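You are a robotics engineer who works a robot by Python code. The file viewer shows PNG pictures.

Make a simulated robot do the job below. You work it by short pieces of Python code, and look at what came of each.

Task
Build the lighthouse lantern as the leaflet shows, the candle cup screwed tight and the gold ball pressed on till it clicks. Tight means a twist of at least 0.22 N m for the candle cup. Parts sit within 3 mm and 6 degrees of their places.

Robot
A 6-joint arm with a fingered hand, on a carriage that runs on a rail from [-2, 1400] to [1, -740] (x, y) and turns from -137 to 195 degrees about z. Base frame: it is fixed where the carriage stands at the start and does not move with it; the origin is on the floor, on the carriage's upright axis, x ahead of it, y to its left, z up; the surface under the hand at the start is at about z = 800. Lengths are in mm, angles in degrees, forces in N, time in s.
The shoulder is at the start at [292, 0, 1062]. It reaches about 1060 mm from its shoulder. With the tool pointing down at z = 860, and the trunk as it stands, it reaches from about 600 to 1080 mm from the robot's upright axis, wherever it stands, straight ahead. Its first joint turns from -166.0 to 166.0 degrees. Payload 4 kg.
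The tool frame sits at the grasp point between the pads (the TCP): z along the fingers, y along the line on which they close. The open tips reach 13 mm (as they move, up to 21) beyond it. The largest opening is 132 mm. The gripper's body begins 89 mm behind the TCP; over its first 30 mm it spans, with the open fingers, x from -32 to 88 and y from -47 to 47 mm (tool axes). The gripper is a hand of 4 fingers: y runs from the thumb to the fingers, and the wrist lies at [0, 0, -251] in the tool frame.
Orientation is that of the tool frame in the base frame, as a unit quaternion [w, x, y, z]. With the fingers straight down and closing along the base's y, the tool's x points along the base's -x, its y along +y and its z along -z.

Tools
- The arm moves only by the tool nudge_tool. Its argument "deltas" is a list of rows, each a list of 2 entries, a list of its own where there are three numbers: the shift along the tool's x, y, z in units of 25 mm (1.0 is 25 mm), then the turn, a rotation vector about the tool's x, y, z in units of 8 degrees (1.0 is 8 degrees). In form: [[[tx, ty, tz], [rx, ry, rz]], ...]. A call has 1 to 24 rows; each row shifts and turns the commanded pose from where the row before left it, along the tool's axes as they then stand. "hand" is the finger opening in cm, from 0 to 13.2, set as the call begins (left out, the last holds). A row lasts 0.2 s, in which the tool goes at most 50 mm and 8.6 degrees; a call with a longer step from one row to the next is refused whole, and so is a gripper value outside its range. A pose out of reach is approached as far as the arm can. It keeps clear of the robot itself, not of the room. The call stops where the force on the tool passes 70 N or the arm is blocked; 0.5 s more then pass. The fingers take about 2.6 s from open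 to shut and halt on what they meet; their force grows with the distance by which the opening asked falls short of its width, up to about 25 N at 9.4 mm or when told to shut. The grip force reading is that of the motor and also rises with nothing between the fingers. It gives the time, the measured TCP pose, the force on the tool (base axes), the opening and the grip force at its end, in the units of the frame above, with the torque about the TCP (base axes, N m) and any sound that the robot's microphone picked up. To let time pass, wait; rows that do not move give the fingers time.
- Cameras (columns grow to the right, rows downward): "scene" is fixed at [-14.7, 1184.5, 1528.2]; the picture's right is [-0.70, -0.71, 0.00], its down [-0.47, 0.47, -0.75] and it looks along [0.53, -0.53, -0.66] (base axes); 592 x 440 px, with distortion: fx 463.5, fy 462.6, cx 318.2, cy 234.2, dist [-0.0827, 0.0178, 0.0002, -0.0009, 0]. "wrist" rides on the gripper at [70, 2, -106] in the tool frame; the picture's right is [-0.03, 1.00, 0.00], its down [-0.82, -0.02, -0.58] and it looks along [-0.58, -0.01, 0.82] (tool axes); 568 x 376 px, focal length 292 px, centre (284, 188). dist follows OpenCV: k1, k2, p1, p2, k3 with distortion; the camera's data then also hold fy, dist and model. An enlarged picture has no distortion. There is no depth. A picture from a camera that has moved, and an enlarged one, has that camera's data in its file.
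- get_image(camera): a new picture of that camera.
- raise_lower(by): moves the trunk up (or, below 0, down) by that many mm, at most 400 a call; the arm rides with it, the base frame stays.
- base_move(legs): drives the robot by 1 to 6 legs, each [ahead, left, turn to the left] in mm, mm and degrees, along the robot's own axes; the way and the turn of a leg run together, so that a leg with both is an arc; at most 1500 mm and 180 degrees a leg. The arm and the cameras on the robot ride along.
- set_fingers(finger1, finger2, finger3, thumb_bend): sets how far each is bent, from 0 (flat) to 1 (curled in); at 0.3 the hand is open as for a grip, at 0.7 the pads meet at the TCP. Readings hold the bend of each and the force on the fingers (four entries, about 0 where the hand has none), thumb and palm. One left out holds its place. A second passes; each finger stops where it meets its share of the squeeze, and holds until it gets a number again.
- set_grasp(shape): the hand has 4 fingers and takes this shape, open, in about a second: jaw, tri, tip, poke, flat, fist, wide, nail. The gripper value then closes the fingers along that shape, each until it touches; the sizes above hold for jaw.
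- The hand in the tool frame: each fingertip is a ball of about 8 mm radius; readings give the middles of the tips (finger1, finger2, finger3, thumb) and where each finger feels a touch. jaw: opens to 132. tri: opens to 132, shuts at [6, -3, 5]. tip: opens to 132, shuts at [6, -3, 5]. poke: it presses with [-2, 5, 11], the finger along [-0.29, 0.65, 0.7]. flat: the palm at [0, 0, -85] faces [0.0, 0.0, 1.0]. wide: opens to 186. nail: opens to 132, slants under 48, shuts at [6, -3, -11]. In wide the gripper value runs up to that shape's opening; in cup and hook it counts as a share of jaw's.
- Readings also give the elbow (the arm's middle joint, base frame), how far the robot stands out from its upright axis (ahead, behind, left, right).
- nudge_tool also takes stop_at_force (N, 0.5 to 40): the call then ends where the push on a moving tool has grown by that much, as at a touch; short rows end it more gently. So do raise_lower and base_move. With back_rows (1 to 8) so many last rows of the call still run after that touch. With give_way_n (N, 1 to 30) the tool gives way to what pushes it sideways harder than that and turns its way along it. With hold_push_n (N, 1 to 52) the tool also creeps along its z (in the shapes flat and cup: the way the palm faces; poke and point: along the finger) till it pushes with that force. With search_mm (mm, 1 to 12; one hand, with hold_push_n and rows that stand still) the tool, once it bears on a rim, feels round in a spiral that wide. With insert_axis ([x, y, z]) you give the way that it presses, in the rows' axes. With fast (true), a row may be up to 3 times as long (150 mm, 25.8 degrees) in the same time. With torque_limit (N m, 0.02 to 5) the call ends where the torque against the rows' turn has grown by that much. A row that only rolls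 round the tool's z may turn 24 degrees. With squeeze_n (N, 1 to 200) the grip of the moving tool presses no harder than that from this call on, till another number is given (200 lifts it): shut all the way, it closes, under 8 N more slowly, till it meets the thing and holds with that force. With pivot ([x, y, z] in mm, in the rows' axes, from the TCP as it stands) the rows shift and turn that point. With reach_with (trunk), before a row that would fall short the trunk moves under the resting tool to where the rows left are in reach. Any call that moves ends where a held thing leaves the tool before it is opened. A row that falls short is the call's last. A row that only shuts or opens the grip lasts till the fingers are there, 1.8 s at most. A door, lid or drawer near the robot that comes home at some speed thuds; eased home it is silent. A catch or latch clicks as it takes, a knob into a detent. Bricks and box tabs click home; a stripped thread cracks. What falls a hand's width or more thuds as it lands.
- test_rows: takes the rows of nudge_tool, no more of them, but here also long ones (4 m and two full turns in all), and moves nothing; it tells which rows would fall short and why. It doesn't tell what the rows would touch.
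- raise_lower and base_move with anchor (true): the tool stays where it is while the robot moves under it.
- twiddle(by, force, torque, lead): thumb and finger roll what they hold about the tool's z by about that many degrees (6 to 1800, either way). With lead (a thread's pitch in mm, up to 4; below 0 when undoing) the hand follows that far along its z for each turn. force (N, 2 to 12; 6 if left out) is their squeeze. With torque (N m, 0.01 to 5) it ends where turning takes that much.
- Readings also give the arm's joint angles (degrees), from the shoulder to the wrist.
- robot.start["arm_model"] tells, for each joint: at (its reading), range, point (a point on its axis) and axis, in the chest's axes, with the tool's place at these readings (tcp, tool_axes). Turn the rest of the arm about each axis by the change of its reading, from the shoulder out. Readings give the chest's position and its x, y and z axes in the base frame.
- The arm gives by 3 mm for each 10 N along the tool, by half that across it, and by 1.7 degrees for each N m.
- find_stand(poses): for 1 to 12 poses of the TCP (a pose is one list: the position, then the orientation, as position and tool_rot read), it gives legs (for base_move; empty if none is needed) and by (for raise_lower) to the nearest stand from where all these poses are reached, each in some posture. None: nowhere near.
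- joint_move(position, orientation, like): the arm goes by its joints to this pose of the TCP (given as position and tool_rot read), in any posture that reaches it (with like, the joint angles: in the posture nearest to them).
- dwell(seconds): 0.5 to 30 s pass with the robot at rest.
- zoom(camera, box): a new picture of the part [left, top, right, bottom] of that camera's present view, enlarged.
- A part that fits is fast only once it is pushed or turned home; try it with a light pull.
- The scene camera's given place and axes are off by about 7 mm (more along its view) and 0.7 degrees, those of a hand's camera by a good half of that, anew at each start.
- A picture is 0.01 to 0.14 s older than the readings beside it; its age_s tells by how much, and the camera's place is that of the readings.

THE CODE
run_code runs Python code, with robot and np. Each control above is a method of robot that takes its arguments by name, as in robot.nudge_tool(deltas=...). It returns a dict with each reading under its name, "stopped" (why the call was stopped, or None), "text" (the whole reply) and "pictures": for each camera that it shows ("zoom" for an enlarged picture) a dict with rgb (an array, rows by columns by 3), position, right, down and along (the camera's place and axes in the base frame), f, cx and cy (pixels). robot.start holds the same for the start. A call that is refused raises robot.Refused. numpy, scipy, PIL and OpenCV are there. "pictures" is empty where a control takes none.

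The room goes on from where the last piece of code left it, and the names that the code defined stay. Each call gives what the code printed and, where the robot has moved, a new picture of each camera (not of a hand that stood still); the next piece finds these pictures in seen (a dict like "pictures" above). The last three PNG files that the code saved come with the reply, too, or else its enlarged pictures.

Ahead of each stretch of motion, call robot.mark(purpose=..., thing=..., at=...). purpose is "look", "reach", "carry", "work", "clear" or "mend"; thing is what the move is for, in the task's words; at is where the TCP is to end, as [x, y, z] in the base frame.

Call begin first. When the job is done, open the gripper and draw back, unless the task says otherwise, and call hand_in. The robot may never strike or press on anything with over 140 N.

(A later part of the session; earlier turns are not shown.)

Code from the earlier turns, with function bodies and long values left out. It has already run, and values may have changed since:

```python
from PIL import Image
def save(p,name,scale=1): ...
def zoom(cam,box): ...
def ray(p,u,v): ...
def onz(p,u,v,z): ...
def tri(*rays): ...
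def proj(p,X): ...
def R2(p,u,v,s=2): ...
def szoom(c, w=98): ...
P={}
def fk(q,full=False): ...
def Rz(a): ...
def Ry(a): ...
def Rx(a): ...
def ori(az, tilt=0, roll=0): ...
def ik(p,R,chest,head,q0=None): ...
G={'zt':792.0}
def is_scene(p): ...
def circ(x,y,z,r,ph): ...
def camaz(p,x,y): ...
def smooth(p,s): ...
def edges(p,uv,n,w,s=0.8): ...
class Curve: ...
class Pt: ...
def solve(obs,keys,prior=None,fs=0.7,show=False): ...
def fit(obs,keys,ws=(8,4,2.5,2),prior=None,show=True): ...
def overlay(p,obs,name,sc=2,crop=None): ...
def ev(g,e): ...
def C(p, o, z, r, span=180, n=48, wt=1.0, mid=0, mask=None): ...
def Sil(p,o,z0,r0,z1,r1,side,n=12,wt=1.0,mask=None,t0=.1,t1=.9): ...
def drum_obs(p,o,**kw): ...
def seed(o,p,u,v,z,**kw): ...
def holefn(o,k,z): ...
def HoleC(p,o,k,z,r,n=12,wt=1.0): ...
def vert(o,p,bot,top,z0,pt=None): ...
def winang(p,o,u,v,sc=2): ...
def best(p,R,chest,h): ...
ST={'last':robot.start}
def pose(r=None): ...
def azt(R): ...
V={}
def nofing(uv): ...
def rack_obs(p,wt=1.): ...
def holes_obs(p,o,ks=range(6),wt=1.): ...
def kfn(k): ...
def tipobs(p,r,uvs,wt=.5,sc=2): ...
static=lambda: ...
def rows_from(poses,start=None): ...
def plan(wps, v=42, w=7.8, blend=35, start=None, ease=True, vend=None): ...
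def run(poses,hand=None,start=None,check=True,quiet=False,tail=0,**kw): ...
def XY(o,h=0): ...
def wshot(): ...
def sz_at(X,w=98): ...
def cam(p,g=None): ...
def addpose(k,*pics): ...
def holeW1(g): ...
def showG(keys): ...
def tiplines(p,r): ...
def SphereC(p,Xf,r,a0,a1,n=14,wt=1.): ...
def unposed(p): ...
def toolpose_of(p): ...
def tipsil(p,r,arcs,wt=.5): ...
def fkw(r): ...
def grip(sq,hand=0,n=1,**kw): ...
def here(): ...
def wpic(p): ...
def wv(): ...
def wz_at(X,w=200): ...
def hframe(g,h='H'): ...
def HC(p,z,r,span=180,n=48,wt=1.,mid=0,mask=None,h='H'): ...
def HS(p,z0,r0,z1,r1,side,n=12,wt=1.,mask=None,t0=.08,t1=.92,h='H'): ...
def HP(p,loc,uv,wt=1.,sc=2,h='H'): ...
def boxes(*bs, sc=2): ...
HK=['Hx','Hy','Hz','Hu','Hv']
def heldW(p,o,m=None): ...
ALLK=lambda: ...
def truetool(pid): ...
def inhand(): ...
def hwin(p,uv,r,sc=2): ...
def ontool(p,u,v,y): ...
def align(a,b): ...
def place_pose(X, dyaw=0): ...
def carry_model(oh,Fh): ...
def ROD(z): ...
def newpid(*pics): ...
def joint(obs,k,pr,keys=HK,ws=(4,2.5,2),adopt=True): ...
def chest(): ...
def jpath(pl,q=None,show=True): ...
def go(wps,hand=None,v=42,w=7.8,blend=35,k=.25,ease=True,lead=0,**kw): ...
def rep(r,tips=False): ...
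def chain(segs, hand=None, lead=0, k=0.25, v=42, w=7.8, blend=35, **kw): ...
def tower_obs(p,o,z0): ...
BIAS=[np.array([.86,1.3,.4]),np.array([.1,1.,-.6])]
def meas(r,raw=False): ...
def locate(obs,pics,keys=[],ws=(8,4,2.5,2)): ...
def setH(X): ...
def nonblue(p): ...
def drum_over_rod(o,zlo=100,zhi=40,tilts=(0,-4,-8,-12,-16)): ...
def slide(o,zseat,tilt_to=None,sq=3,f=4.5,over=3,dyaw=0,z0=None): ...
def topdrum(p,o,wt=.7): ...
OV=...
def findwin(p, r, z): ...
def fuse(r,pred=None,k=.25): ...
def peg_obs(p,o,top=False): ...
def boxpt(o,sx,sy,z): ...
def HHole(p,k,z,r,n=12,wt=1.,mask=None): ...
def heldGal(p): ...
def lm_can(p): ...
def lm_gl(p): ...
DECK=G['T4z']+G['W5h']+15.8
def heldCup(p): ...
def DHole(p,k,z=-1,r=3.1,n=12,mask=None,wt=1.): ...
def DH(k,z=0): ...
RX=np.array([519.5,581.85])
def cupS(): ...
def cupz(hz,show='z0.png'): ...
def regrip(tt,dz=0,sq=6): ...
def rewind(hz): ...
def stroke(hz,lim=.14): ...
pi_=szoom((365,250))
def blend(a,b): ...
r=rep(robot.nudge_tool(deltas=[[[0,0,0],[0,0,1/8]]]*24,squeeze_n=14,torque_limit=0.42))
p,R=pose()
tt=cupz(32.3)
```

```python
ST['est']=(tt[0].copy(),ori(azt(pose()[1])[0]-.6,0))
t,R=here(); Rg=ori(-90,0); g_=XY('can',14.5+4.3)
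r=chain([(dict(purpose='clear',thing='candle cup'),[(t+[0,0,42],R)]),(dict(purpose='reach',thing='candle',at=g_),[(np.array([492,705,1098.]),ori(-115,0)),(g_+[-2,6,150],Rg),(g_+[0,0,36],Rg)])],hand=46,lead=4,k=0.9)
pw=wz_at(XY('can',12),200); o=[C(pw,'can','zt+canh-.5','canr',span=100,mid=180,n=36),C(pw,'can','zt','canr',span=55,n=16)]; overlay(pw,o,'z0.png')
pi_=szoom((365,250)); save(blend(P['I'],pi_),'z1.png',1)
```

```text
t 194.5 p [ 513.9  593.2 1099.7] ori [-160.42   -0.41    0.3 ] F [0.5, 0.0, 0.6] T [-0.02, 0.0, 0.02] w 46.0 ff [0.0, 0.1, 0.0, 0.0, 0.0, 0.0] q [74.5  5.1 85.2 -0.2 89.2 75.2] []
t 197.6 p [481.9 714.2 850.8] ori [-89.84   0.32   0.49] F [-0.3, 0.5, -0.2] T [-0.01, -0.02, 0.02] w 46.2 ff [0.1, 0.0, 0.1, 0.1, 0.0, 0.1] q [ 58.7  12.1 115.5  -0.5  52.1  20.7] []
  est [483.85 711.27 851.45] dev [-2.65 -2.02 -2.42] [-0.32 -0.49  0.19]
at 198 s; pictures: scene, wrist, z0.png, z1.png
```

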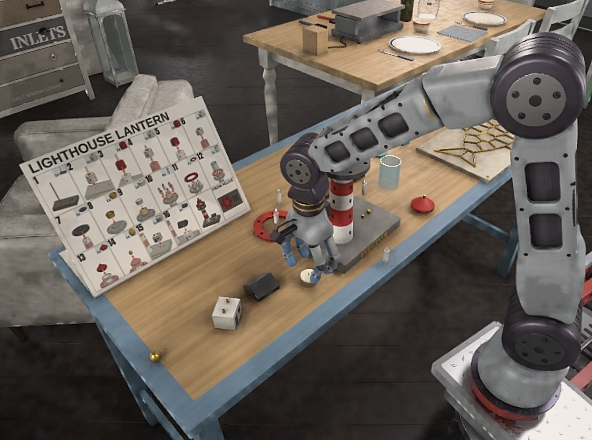

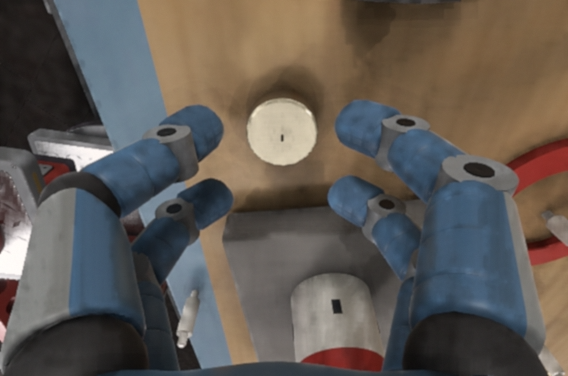

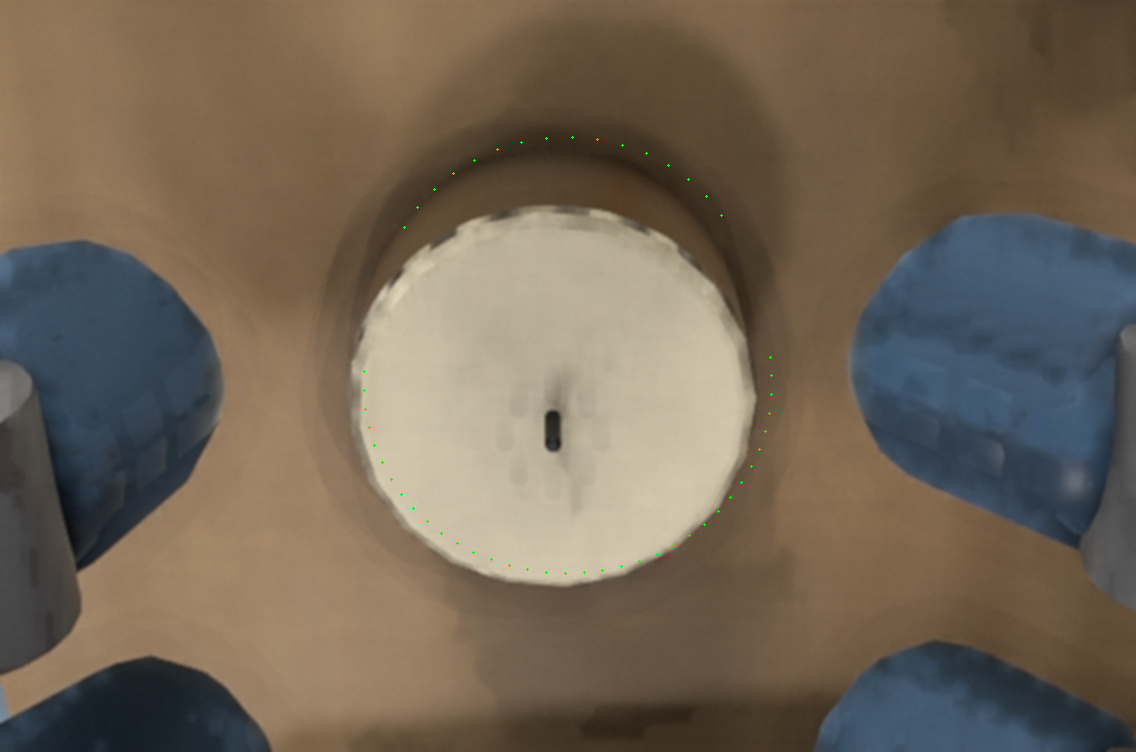

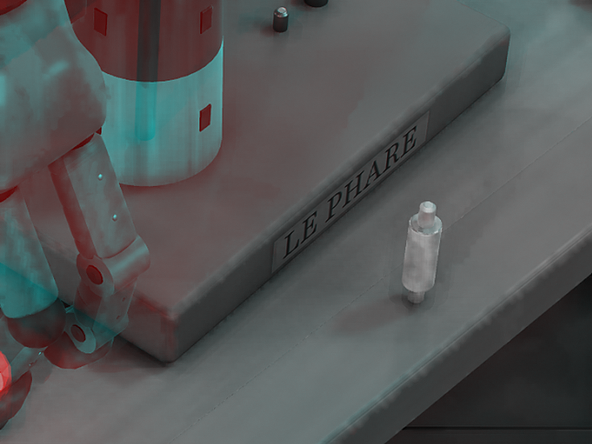

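```python
OV['p1']=wpic(zoom('wrist',[140,280,250,353])); pT=wpic(zoom('wrist',[260,255,420,361]))
o=[C(pw,'can','zt+canh-.5','canr',span=100,mid=180,n=36),Pt(pw,lambda g:XY('can',G['canh']),(553,413),2),C(pT,'T1','zt+baseh','W1rb',span=55,n=20,wt=.5)]
locate(o,[pw,OV['p1'],pT],ws=(9,5,3,2)); overlay(pw,o,'z0.png',sc=1); overlay(pT,o,'z1.png',sc=1)
robot.mark(purpose='reach',thing='candle',at=g_.tolist())
r=go([(g_+[0,0,20],Rg),(g_,Rg)],v=20,hand=41,k=0)
r=grip(4,n=2)
setH(XY('can',G['canh']))
def heldCan(p): m=nonblue(p); return [HC(p,-.5,G['canr'],span=110,mid=180,n=48,mask=m),HC(p,-G['canh'],G['canr'],span=30,n=10,mask=m,wt=.5)]
pw=wz_at(XY('can',14),220); HW=heldCan(pw); fit(HW,HK[:3],ws=(8,5,3,2)); oh,Fh=inhand(); print(oh); overlay(pw,HW,'z2.png')
```

```text
v31_0=1.02(0.56) v31_1=3.01(0.21) v31_2=3.39(0.41) v31_3=0.06(0.10) v31_4=-0.14(0.18) v31_5=-0.14(0.09) | med res 0.29
  bias [-1.97 -1.69 -4.23] est [484.96 714.4  854.77] [-90.09   0.02   0.26]
t 198.5 p [484.  712.1 815. ] ori [-89.84   0.32   0.49] F [0.1, -0.7, 1.5] T [-0.03, 0.04, 0.02] w 41.4 ff [0.1, 0.0, 1.1, 0.0, 0.0, 0.1] q [ 58.8  15.2 117.8  -0.6  46.9  20.6] []
  est [486.24 713.09 817.63] dev [-1.18 -2.83 -1.7 ] [-0.32 -0.39  0.17]
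t 200.1 p [484.  712.1 814.7] ori [-89.84   0.32   0.49] F [0.5, 0.4, 1.2] T [0.0, -0.04, -0.01] w 18.5 ff [2.1, 3.6, 1.8, 0.0, 3.7, 0.1] q [ 58.8  15.1 117.8  -0.6  46.8  20.6] ['mean force: [-0.06, -0.1, 0.85]']
  tips [[18.6, 18.6, 4.9], [-17.6, 15.1, 4.7], [-17.2, -15.3, 4.7], [19.3, -16.4, 5.2]] touch [[14.0, 14.1, 5.5], [-13.8, 11.4, 5.2], [-13.6, -10.9, 4.9], [15.0, -12.4, 5.6]]
Hx=487.01(0.04) Hy=713.15(0.15) Hz=819.58(0.18) | med res 0.54
[ 0.06  0.78 -1.95]
at 200 s; pictures: scene, wrist, z0.png, z1.png, z2.png
```

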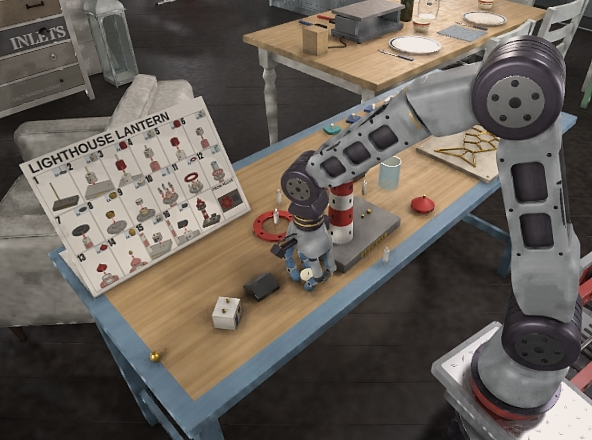

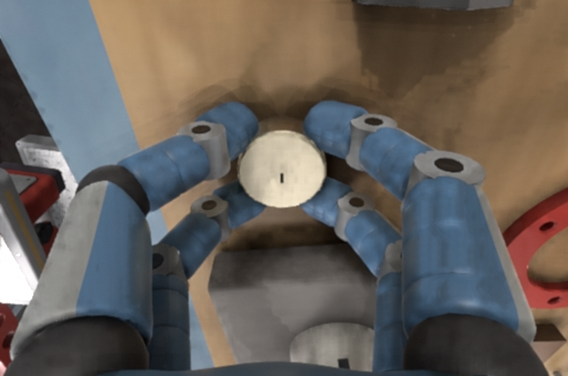

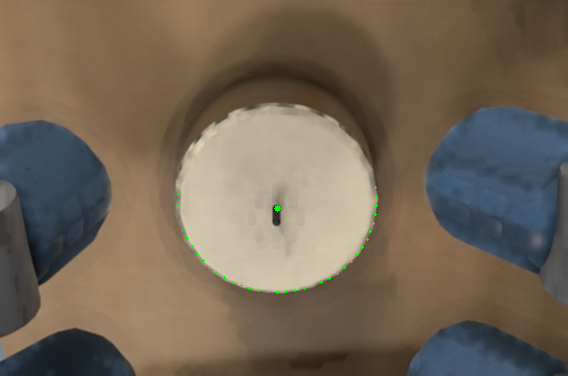

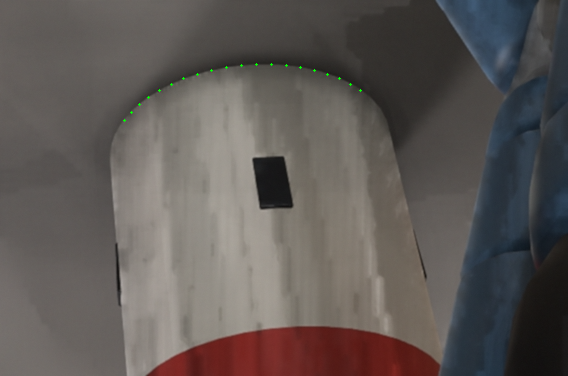

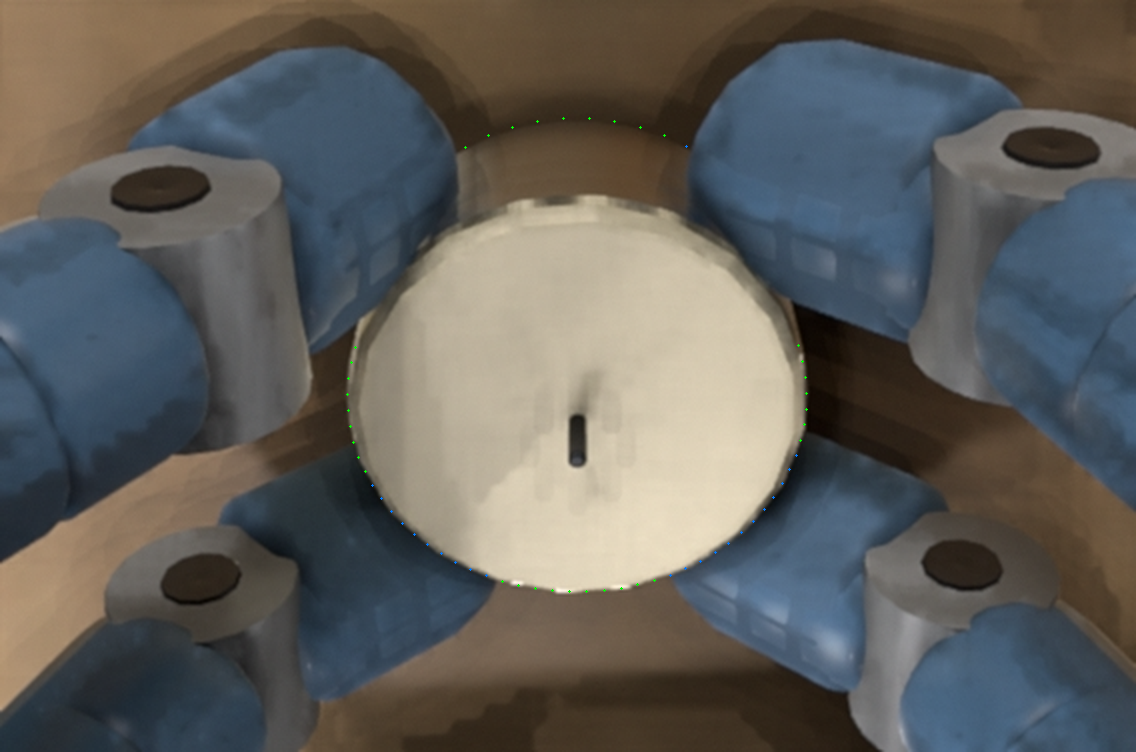

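```python
BIAS.pop()
t,R=here(); ST['est']=(t+[0,0,G['zt']+G['canh']-G['Hz']],R)
robot.mark(purpose='mend',thing='candle',at=(here()[0]+[0,0,5.5]).tolist())
r=go([(here()[0]+[0,0,5.5],R)],hand=29,lead=2,k=0)
r=grip(4,n=2)
setH(XY('can',G['canh'])); pw=wz_at(XY('can',14),220); HW=heldCan(pw); fit(HW,HK[:3],ws=(8,5,3,2)); oh,Fh=inhand(); print(oh); overlay(pw,HW,'z0.png')
save(sz_at(XY('can',14),60),'z1.png',2)
```

```text
t 202.0 p [484.5 711.1 819.8] ori [-89.84   0.32   0.49] F [-0.5, 0.7, -0.8] T [0.02, -0.01, -0.01] w 29.5 ff [0.0, 0.0, 0.0, 0.1, 0.0, 0.1] q [ 58.8  14.7 117.5  -0.6  47.6  20.6] []
  est [486.24 713.09 819.72] dev [-0.44 -3.96  0.13] [-0.23 -0.34  0.15]
t 203.3 p [484.5 711.1 819.9] ori [-89.84   0.32   0.49] F [0.2, 0.2, 0.3] T [0.0, -0.01, -0.03] w 17.3 ff [1.2, 3.5, 1.0, 0.0, 3.6, 0.0] q [ 58.8  14.7 117.5  -0.6  47.6  20.6] ['mean force: [0.21, 0.18, 0.11]']
  tips [[18.0, 14.5, 3.5], [-17.6, 16.4, 4.8], [-18.6, -14.8, 5.1], [18.5, -15.4, 4.8]] touch [[15.3, 11.8, 3.7], [-13.7, 12.0, 5.7], [-15.1, -10.7, 3.8], [14.6, -12.1, 5.3]]
Hx=486.55(0.04) Hy=711.98(0.16) Hz=815.93(0.20) | med res 0.51
[-1.1  0.3  3.8]
at 203 s; pictures: scene, wrist, z0.png, z1.png
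```

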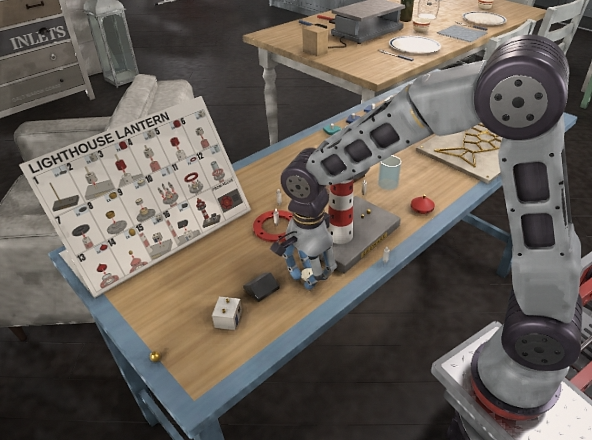

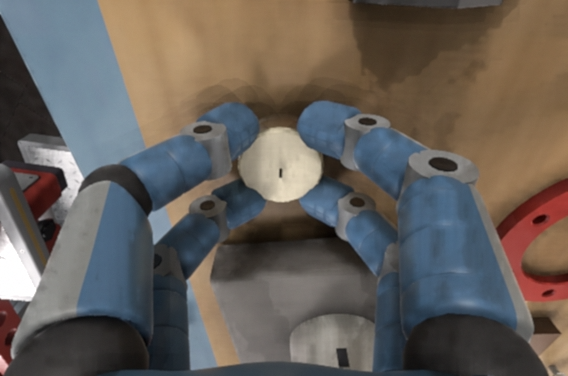

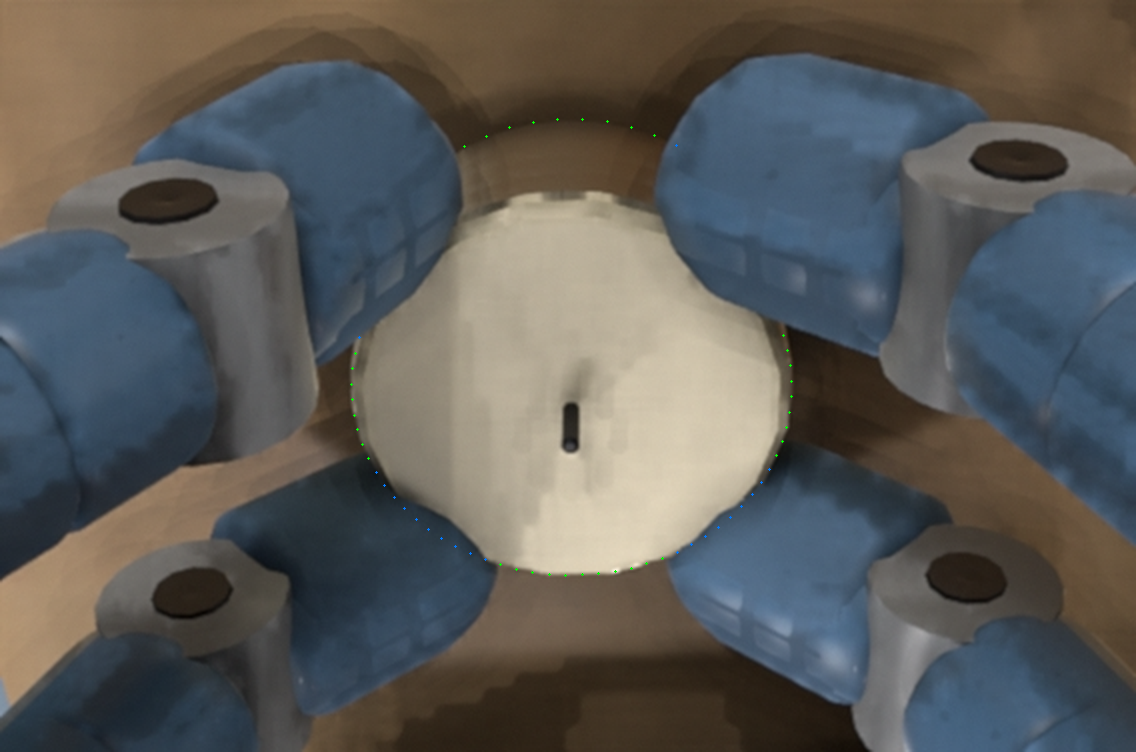

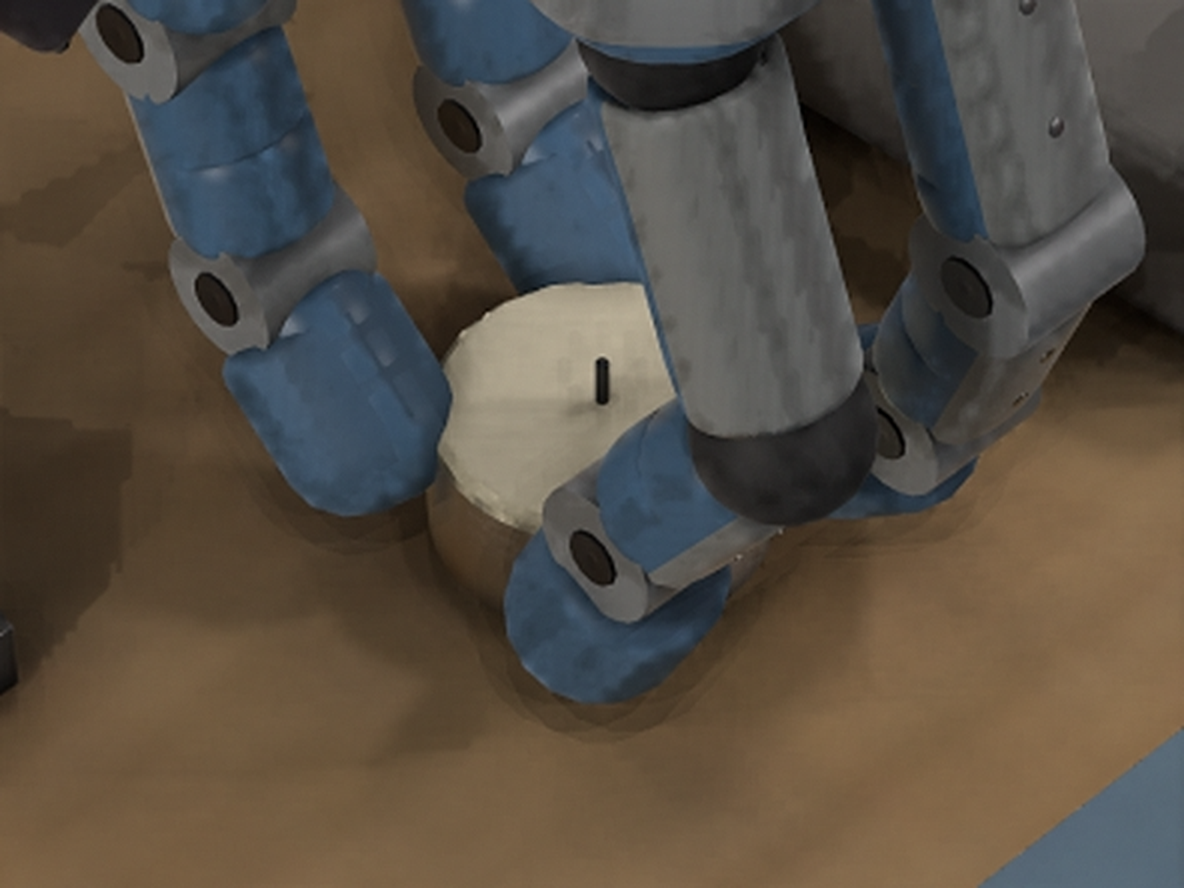

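```python
CUPXY=np.array([G['Dx'],G['Dy']])+[.2,-.6]; RIM=G['Dz']+32.2
t0,R_=here(); tp=place_pose(np.r_[CUPXY,RIM+6+G['canh']])
robot.mark(purpose='carry',thing='candle',at=[*CUPXY,RIM+12])
st=here(); pl=[(t0+[0,0,3],R_),(t0+[0,0,12],R_)]+plan([(np.array([484,718,1096.]),R_),(tp[0]+[0,0,6],tp[1]),tp],40,7.8,30,start=(t0+[0,0,12],R_))
r=run(pl,start=st); fuse(r,pl[-1],.3); print(here()[0],ST['dev'])
carry_model(oh,Fh); pw=wz_at(hframe(G)[0]-[0,0,8],240); pG=wz_at(ROD(DECK),330); pS=sz_at(ROD(RIM))
HW=heldCan(pw); fit(HW,HK[:3],ws=(6,3,2)); print(inhand()[0])
def deckW(p,span=65): 
    m=nonblue(p); return [C(p,'D','Dz',56,n=90,span=span,mask=m)]+[DHole(p,k,mask=m) for k in range(6) if abs((G['Da']+60*k-camaz(p,*RX)+180)%360-180)<65]
DW=deckW(pG); overlay(pG,DW,'z0.png'); G.update(Kx=CUPXY[0],Ky=CUPXY[1],Kz=RIM)
overlay(pS,[HC(pS,-.5,G['canr']),HC(pS,-G['canh'],G['canr'],span=80,n=30),C(pS,'K','Kz',23,span=100)]+[DHole(pS,k,0,4.1) for k in range(6)],'z1.png')
```

```text
t 206.7 p [ 517.   581.6 1090.4] ori [-89.84   0.41   0.08] F [0.2, -0.5, 0.6] T [0.02, -0.02, 0.01] w 17.1 ff [1.6, 4.5, 1.1, 0.1, 4.7, 0.0] q [75.9  5.8 85.8 -0.3 88.4  3.1] []
[ 519.42  581.35 1089.31] (array([-0.88, -3.09,  2.21]), array([-0.21,  0.16,  0.11]))
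Hx=519.80(0.06) Hy=579.79(0.17) Hz=1084.87(0.24) | med res 0.42
[-1.54  0.36  4.45]
at 207 s; pictures: scene, wrist, z0.png, z1.png
```

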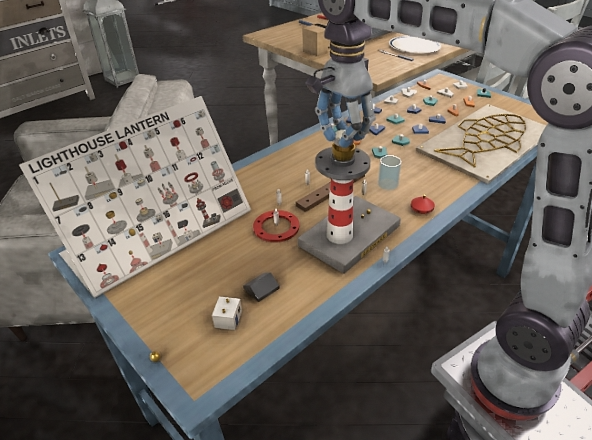

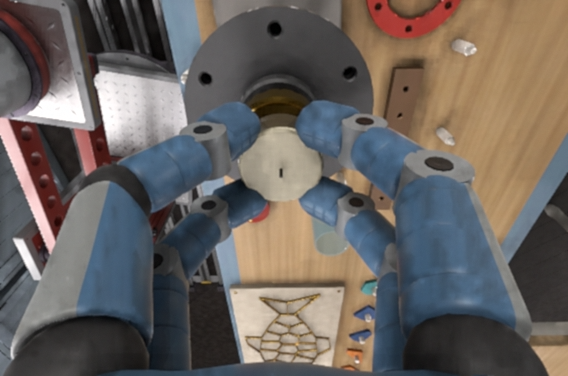

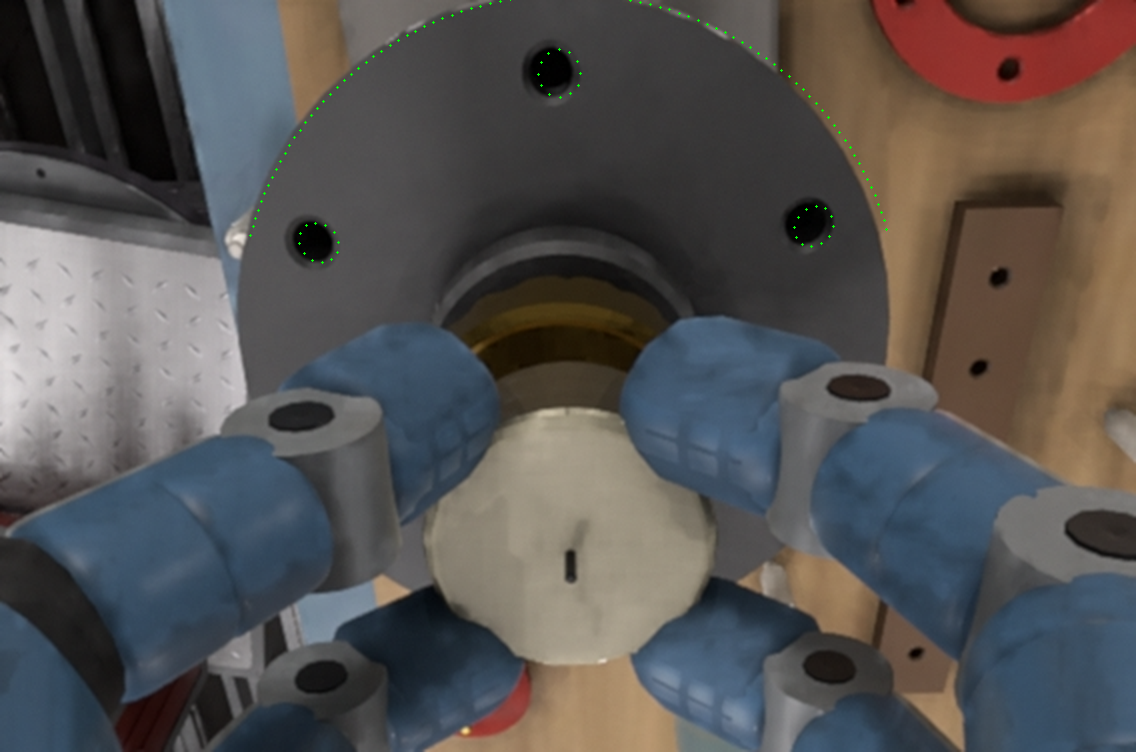

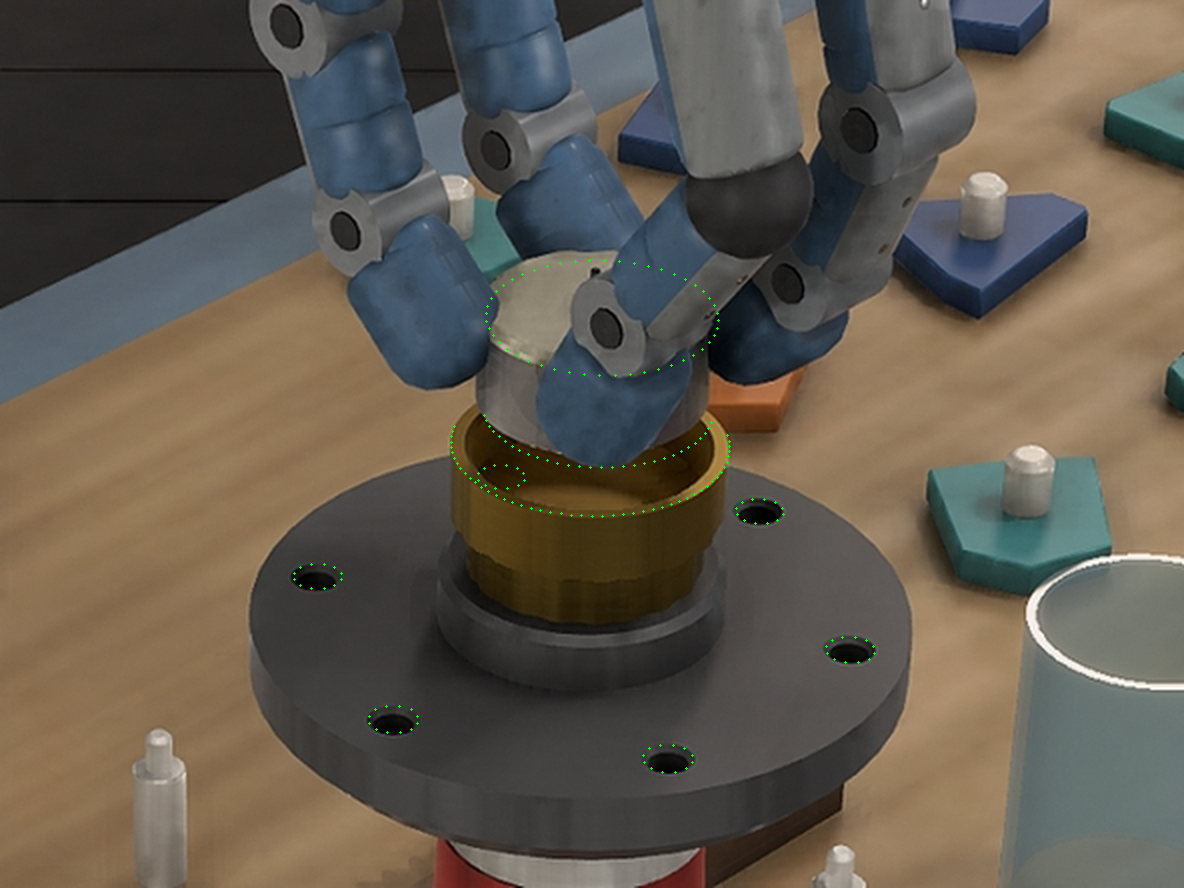

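```python
OV['p45']=wpic(zoom('wrist',[380,20,568,160]))
mS=boxes((440,380,740,560))
DS=[C(pS,'D','Dz',56,n=120,mask=mS)]+[DHole(pS,k,0,4.1,mask=mS) for k in range(6)]
fit(DS,['Dx','Dy','Dz','Da'],ws=(3,2),prior=dict(Dx=(G['rodx']+.3,.5),Dy=(G['rody'],.5),Dz=(1029.3,.3)))
KS=[C(pS,'K','Kz',23,span=110,mask=nonblue(pS))]; fit(KS,['Kx','Ky','Kz'],ws=(3,2),prior=dict(Kz=(G['Dz']+32.2,.3)))
m=nonblue(pS); CS=[HC(pS,-.5,G['canr'],span=50,mid=180+15,n=20,mask=m),HC(pS,-G['canh']+.3,G['canr'],span=85,n=40,mask=m),HS(pS,-G['canh'],G['canr'],0,G['canr'],-1,t1=.6,n=6,mask=m),HS(pS,-G['canh'],G['canr'],0,G['canr'],1,t1=.6,n=6,mask=m)]
k,pr=newpid(pw,pG,OV['p45']); pr={a:(0,b[1]*1.7) for a,b in pr.items()}
fit(DW,list(pr),ws=(6,3,2),prior=pr); G['Hx']+=G[k+'_0'];G['Hy']+=G[k+'_1'];G['Hz']+=G[k+'_2']
fit(HW+DW+CS,HK+list(pr),ws=(5,3,2),prior=dict(pr,Hu=(0,2),Hv=(0,2))); ST['est']=truetool(k)
print('off cup',hframe(G)[0]-[G['Kx'],G['Ky'],G['Kz']+G['canh']], meas(ST['last'],True)[0]-ST['est'][0])
overlay(pS,DS+CS+KS,'z1.png'); overlay(pw,HW,'z0.png',sc=1)
```

```text
Dx=520.06(0.18) Dy=581.79(0.20) Dz=1029.16(0.17) Da=91.00(0.10) | med res 0.28
Kx=519.88(0.24) Ky=581.47(0.27) Kz=1061.36(0.21) | med res 0.07
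v32_0=1.20(0.55) v32_1=0.13(0.54) v32_2=1.31(0.23) v32_3=-0.01(0.19) v32_4=-0.02(0.17) v32_5=0.14(0.08) | med res 0.20
Hx=521.32(0.15) Hy=580.01(0.17) Hz=1086.18(0.14) Hu=0.97(0.41) Hv=0.36(0.45) v32_0=1.37(0.45) v32_1=0.26(0.48) v32_2=1.24(0.18) v32_3=-0.06(0.17) v32_4=0.03(0.14) v32_5=0.13(0.08) | med res 0.21
off cup [ 1.44 -1.46  7.48] [-2.7  -0.68 -0.44]
at 207 s; pictures: z1.png, z0.png
```

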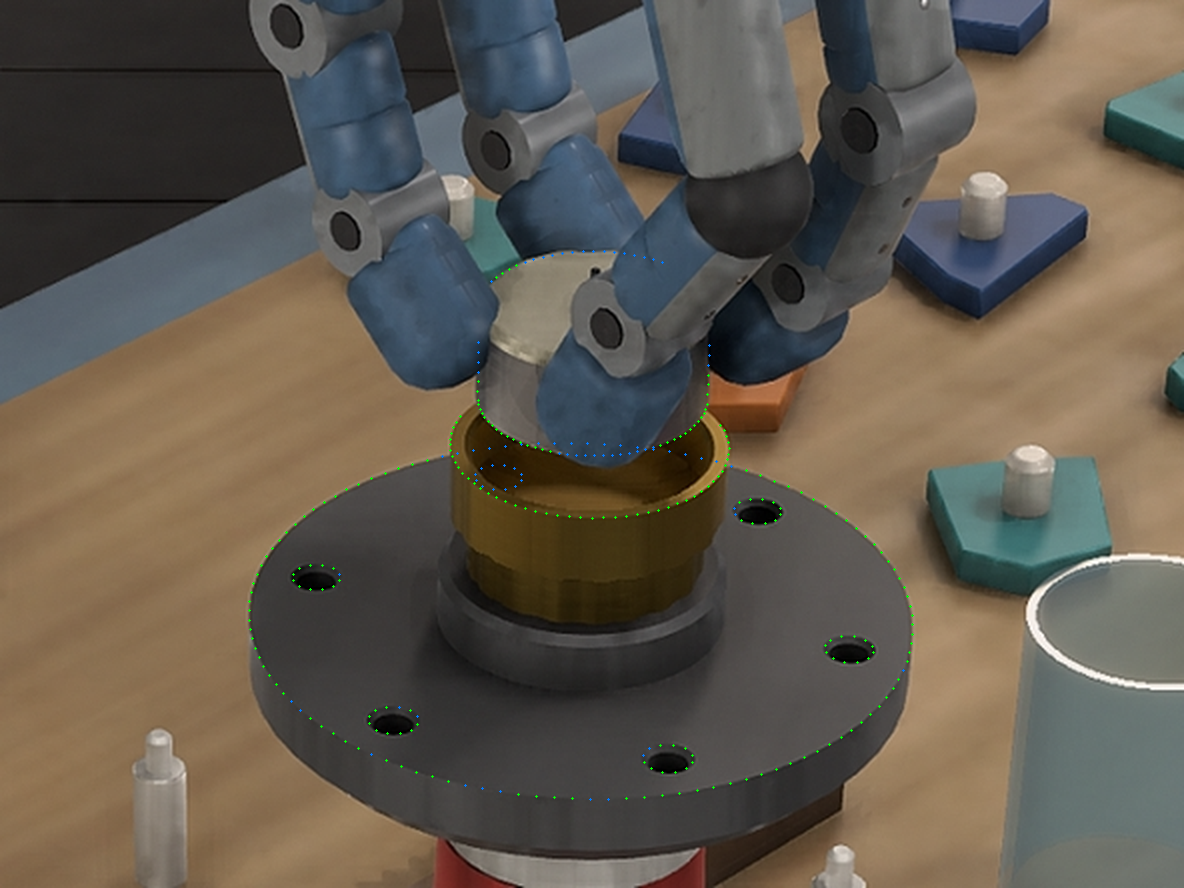

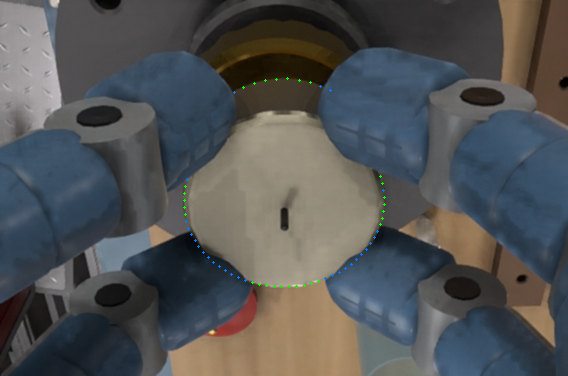

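```python
KXY=np.array([G['Kx'],G['Ky']]); RIM=G['Kz']
a=place_pose(np.r_[KXY,RIM+G['canh']+4]); b=(a[0]-[0,0,4+8.9+1],a[1]); print('seat z',b[0][2]+1)
robot.mark(purpose='carry',thing='candle',at=(b[0]+[0,0,1]).tolist())
st=here(); pl=[a,(a[0]-[0,0,2],a[1])]+plan([b],3,start=(a[0]-[0,0,2],a[1]),ease=False)
r=run(pl,start=st,stop_at_force=2); print(meas(r)[0])
save(sz_at(ROD(RIM),60),'z0.png',2)
```

```text
seat z 1074.242791612337
t 208.4 p [ 516.8  581.9 1077.1] ori [-89.84  -0.16   0.97] F [0.4, -0.4, 0.4] T [0.03, 0.0, 0.0] w 16.5 ff [1.3, 4.5, 0.7, 0.1, 5.9, 0.0] q [76.   4.8 88.9  0.  85.3  3.1] ["stopped in row 6: the force on the tool changed by as much as was asked; the commanded pose now lies on the row's line, as far along as the tool got"]
[ 517.87  580.12 1077.57]
at 208 s; pictures: scene, wrist, z0.png
```

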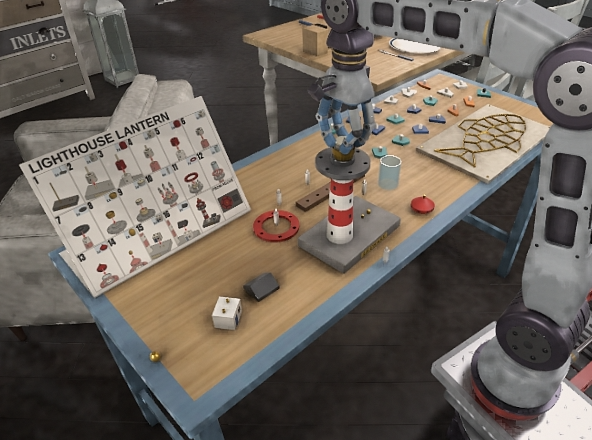

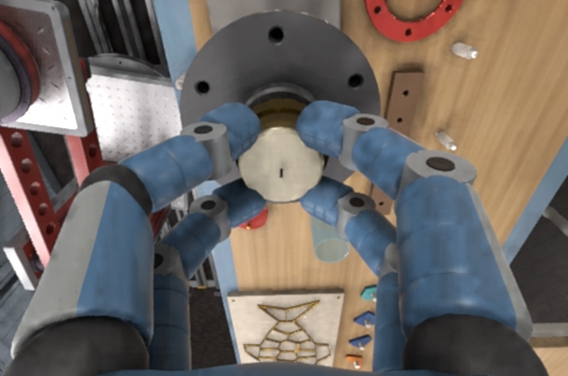

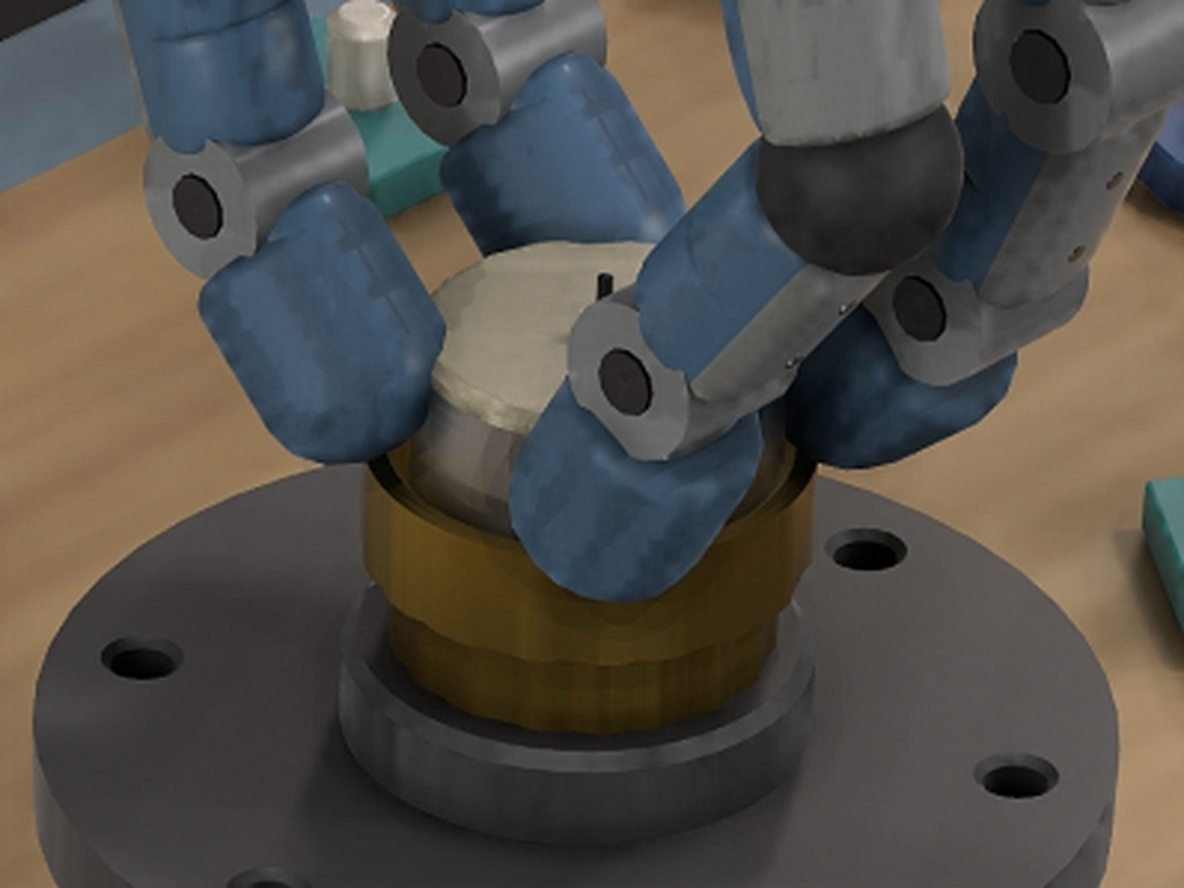

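```python
ST['est']=(np.r_[b[0][:2],1077.6],b[1]); t,R=here()
robot.mark(purpose='clear',thing='candle',at=(t+[0,0,45]).tolist())
r=go([(t+[0,0,45],ori(-90,0))],hand=40,lead=3,v=25,k=0)
pS=sz_at(ROD(RIM),70); G.update(Cx=KXY[0],Cy=KXY[1],Cz=RIM-8.9+G['canh']); o=[C(pS,'C','Cz-.5','canr',span=80,mid=180),C(pS,'K','Kz',23,span=100)]; overlay(pS,o,'z0.png')
# posts: scene + hand camera views
G.update(pr=5.9,pp=2.7,ph0=8.,ph1=38.5,ph=47.)
for o_,p,b_ in[('p1',P['I'],(830,597)),('p2',P['G'],(810,738)),('p3',P['G'],(484,440)),('p4',P['G'],(142,621)),('p5',P['J'],(345,439)),('p6',P['J'],(314,686))]: seed(o_,p,*b_,0)
def post_obs(p,o,pin=True,wt=1.,mask=None):
    kw=dict(wt=wt,mask=mask)
    L=[Sil(p,o,'zt+ph0','pr','zt+ph1','pr',s,n=10,t0=.05,t1=.85,**kw) for s in(-1,1)]+[C(p,o,'zt+ph0','pr',span=75,n=12,**kw),C(p,o,'zt+ph-1','pp',span=60,mid=180,n=6,**kw)]
    if pin: L+=[C(p,o,'zt','pp',span=60,n=6,**kw)]
    return L
PS={'p1':P['I'],'p2':P['G'],'p3':P['G'],'p4':P['G'],'p5':P['J'],'p6':P['J']}
PO={o:post_obs(p,o) for o,p in PS.items()}
PKS=[o+c for o in PS for c in'xy']
fit(sum(PO.values(),[]),PKS+['pr','ph0','ph'],ws=(4,2.5,2))
PW=post_obs(OV['p45'],'p4',False)+post_obs(OV['p45'],'p5',False)+post_obs(OV['p1'],'p1',False)+post_obs(OV['glass2'],'p2',False)+post_obs(V['d1L'],'p3',False)+post_obs(V['d1L'],'p4',False)+post_obs(V['d1R'],'p6',False)
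overlay(P['G'],sum(PO.values(),[]),'z1.png')
Image.fromarray(np.vstack([np.hstack([overlay(OV['p45'],PW,None,1),overlay(OV['glass2'],PW,None,1)]),np.hstack([overlay(V['d1L'],PW,None,1),overlay(V['d1R'],PW,None,1)])])).save('z2.png')
```

```text
t 211.0 p [ 517.6  583.2 1120.7] ori [-90.32  -0.     0.16] F [0.2, -0.3, -0.1] T [0.03, -0.01, 0.03] w 40.7 ff [0.1, 0.1, 0.0, 0.1, 0.0, 0.0] q [76.   6.1 80.6  0.  93.1  3.6] []
  est [ 519.38  582.93 1122.6 ] dev [-1.39 -2.53 -1.29] [ 0.02 -0.16 -0.29]
p1x=406.11(0.08) p1y=553.31(0.11) p2x=610.25(0.12) p2y=391.63(0.15) p3x=744.45(0.16) p3y=355.88(0.17) p4x=747.93(0.14) p4y=465.75(0.13) p5x=734.30(0.14) p5y=579.92(0.12) p6x=676.51(0.12) p6y=638.61(0.10) pr=6.02(0.03) ph0=8.82(0.11) ph=47.27(0.11) | med res 0.16
at 211 s; pictures: scene, wrist, z0.png, z1.png, z2.png
```

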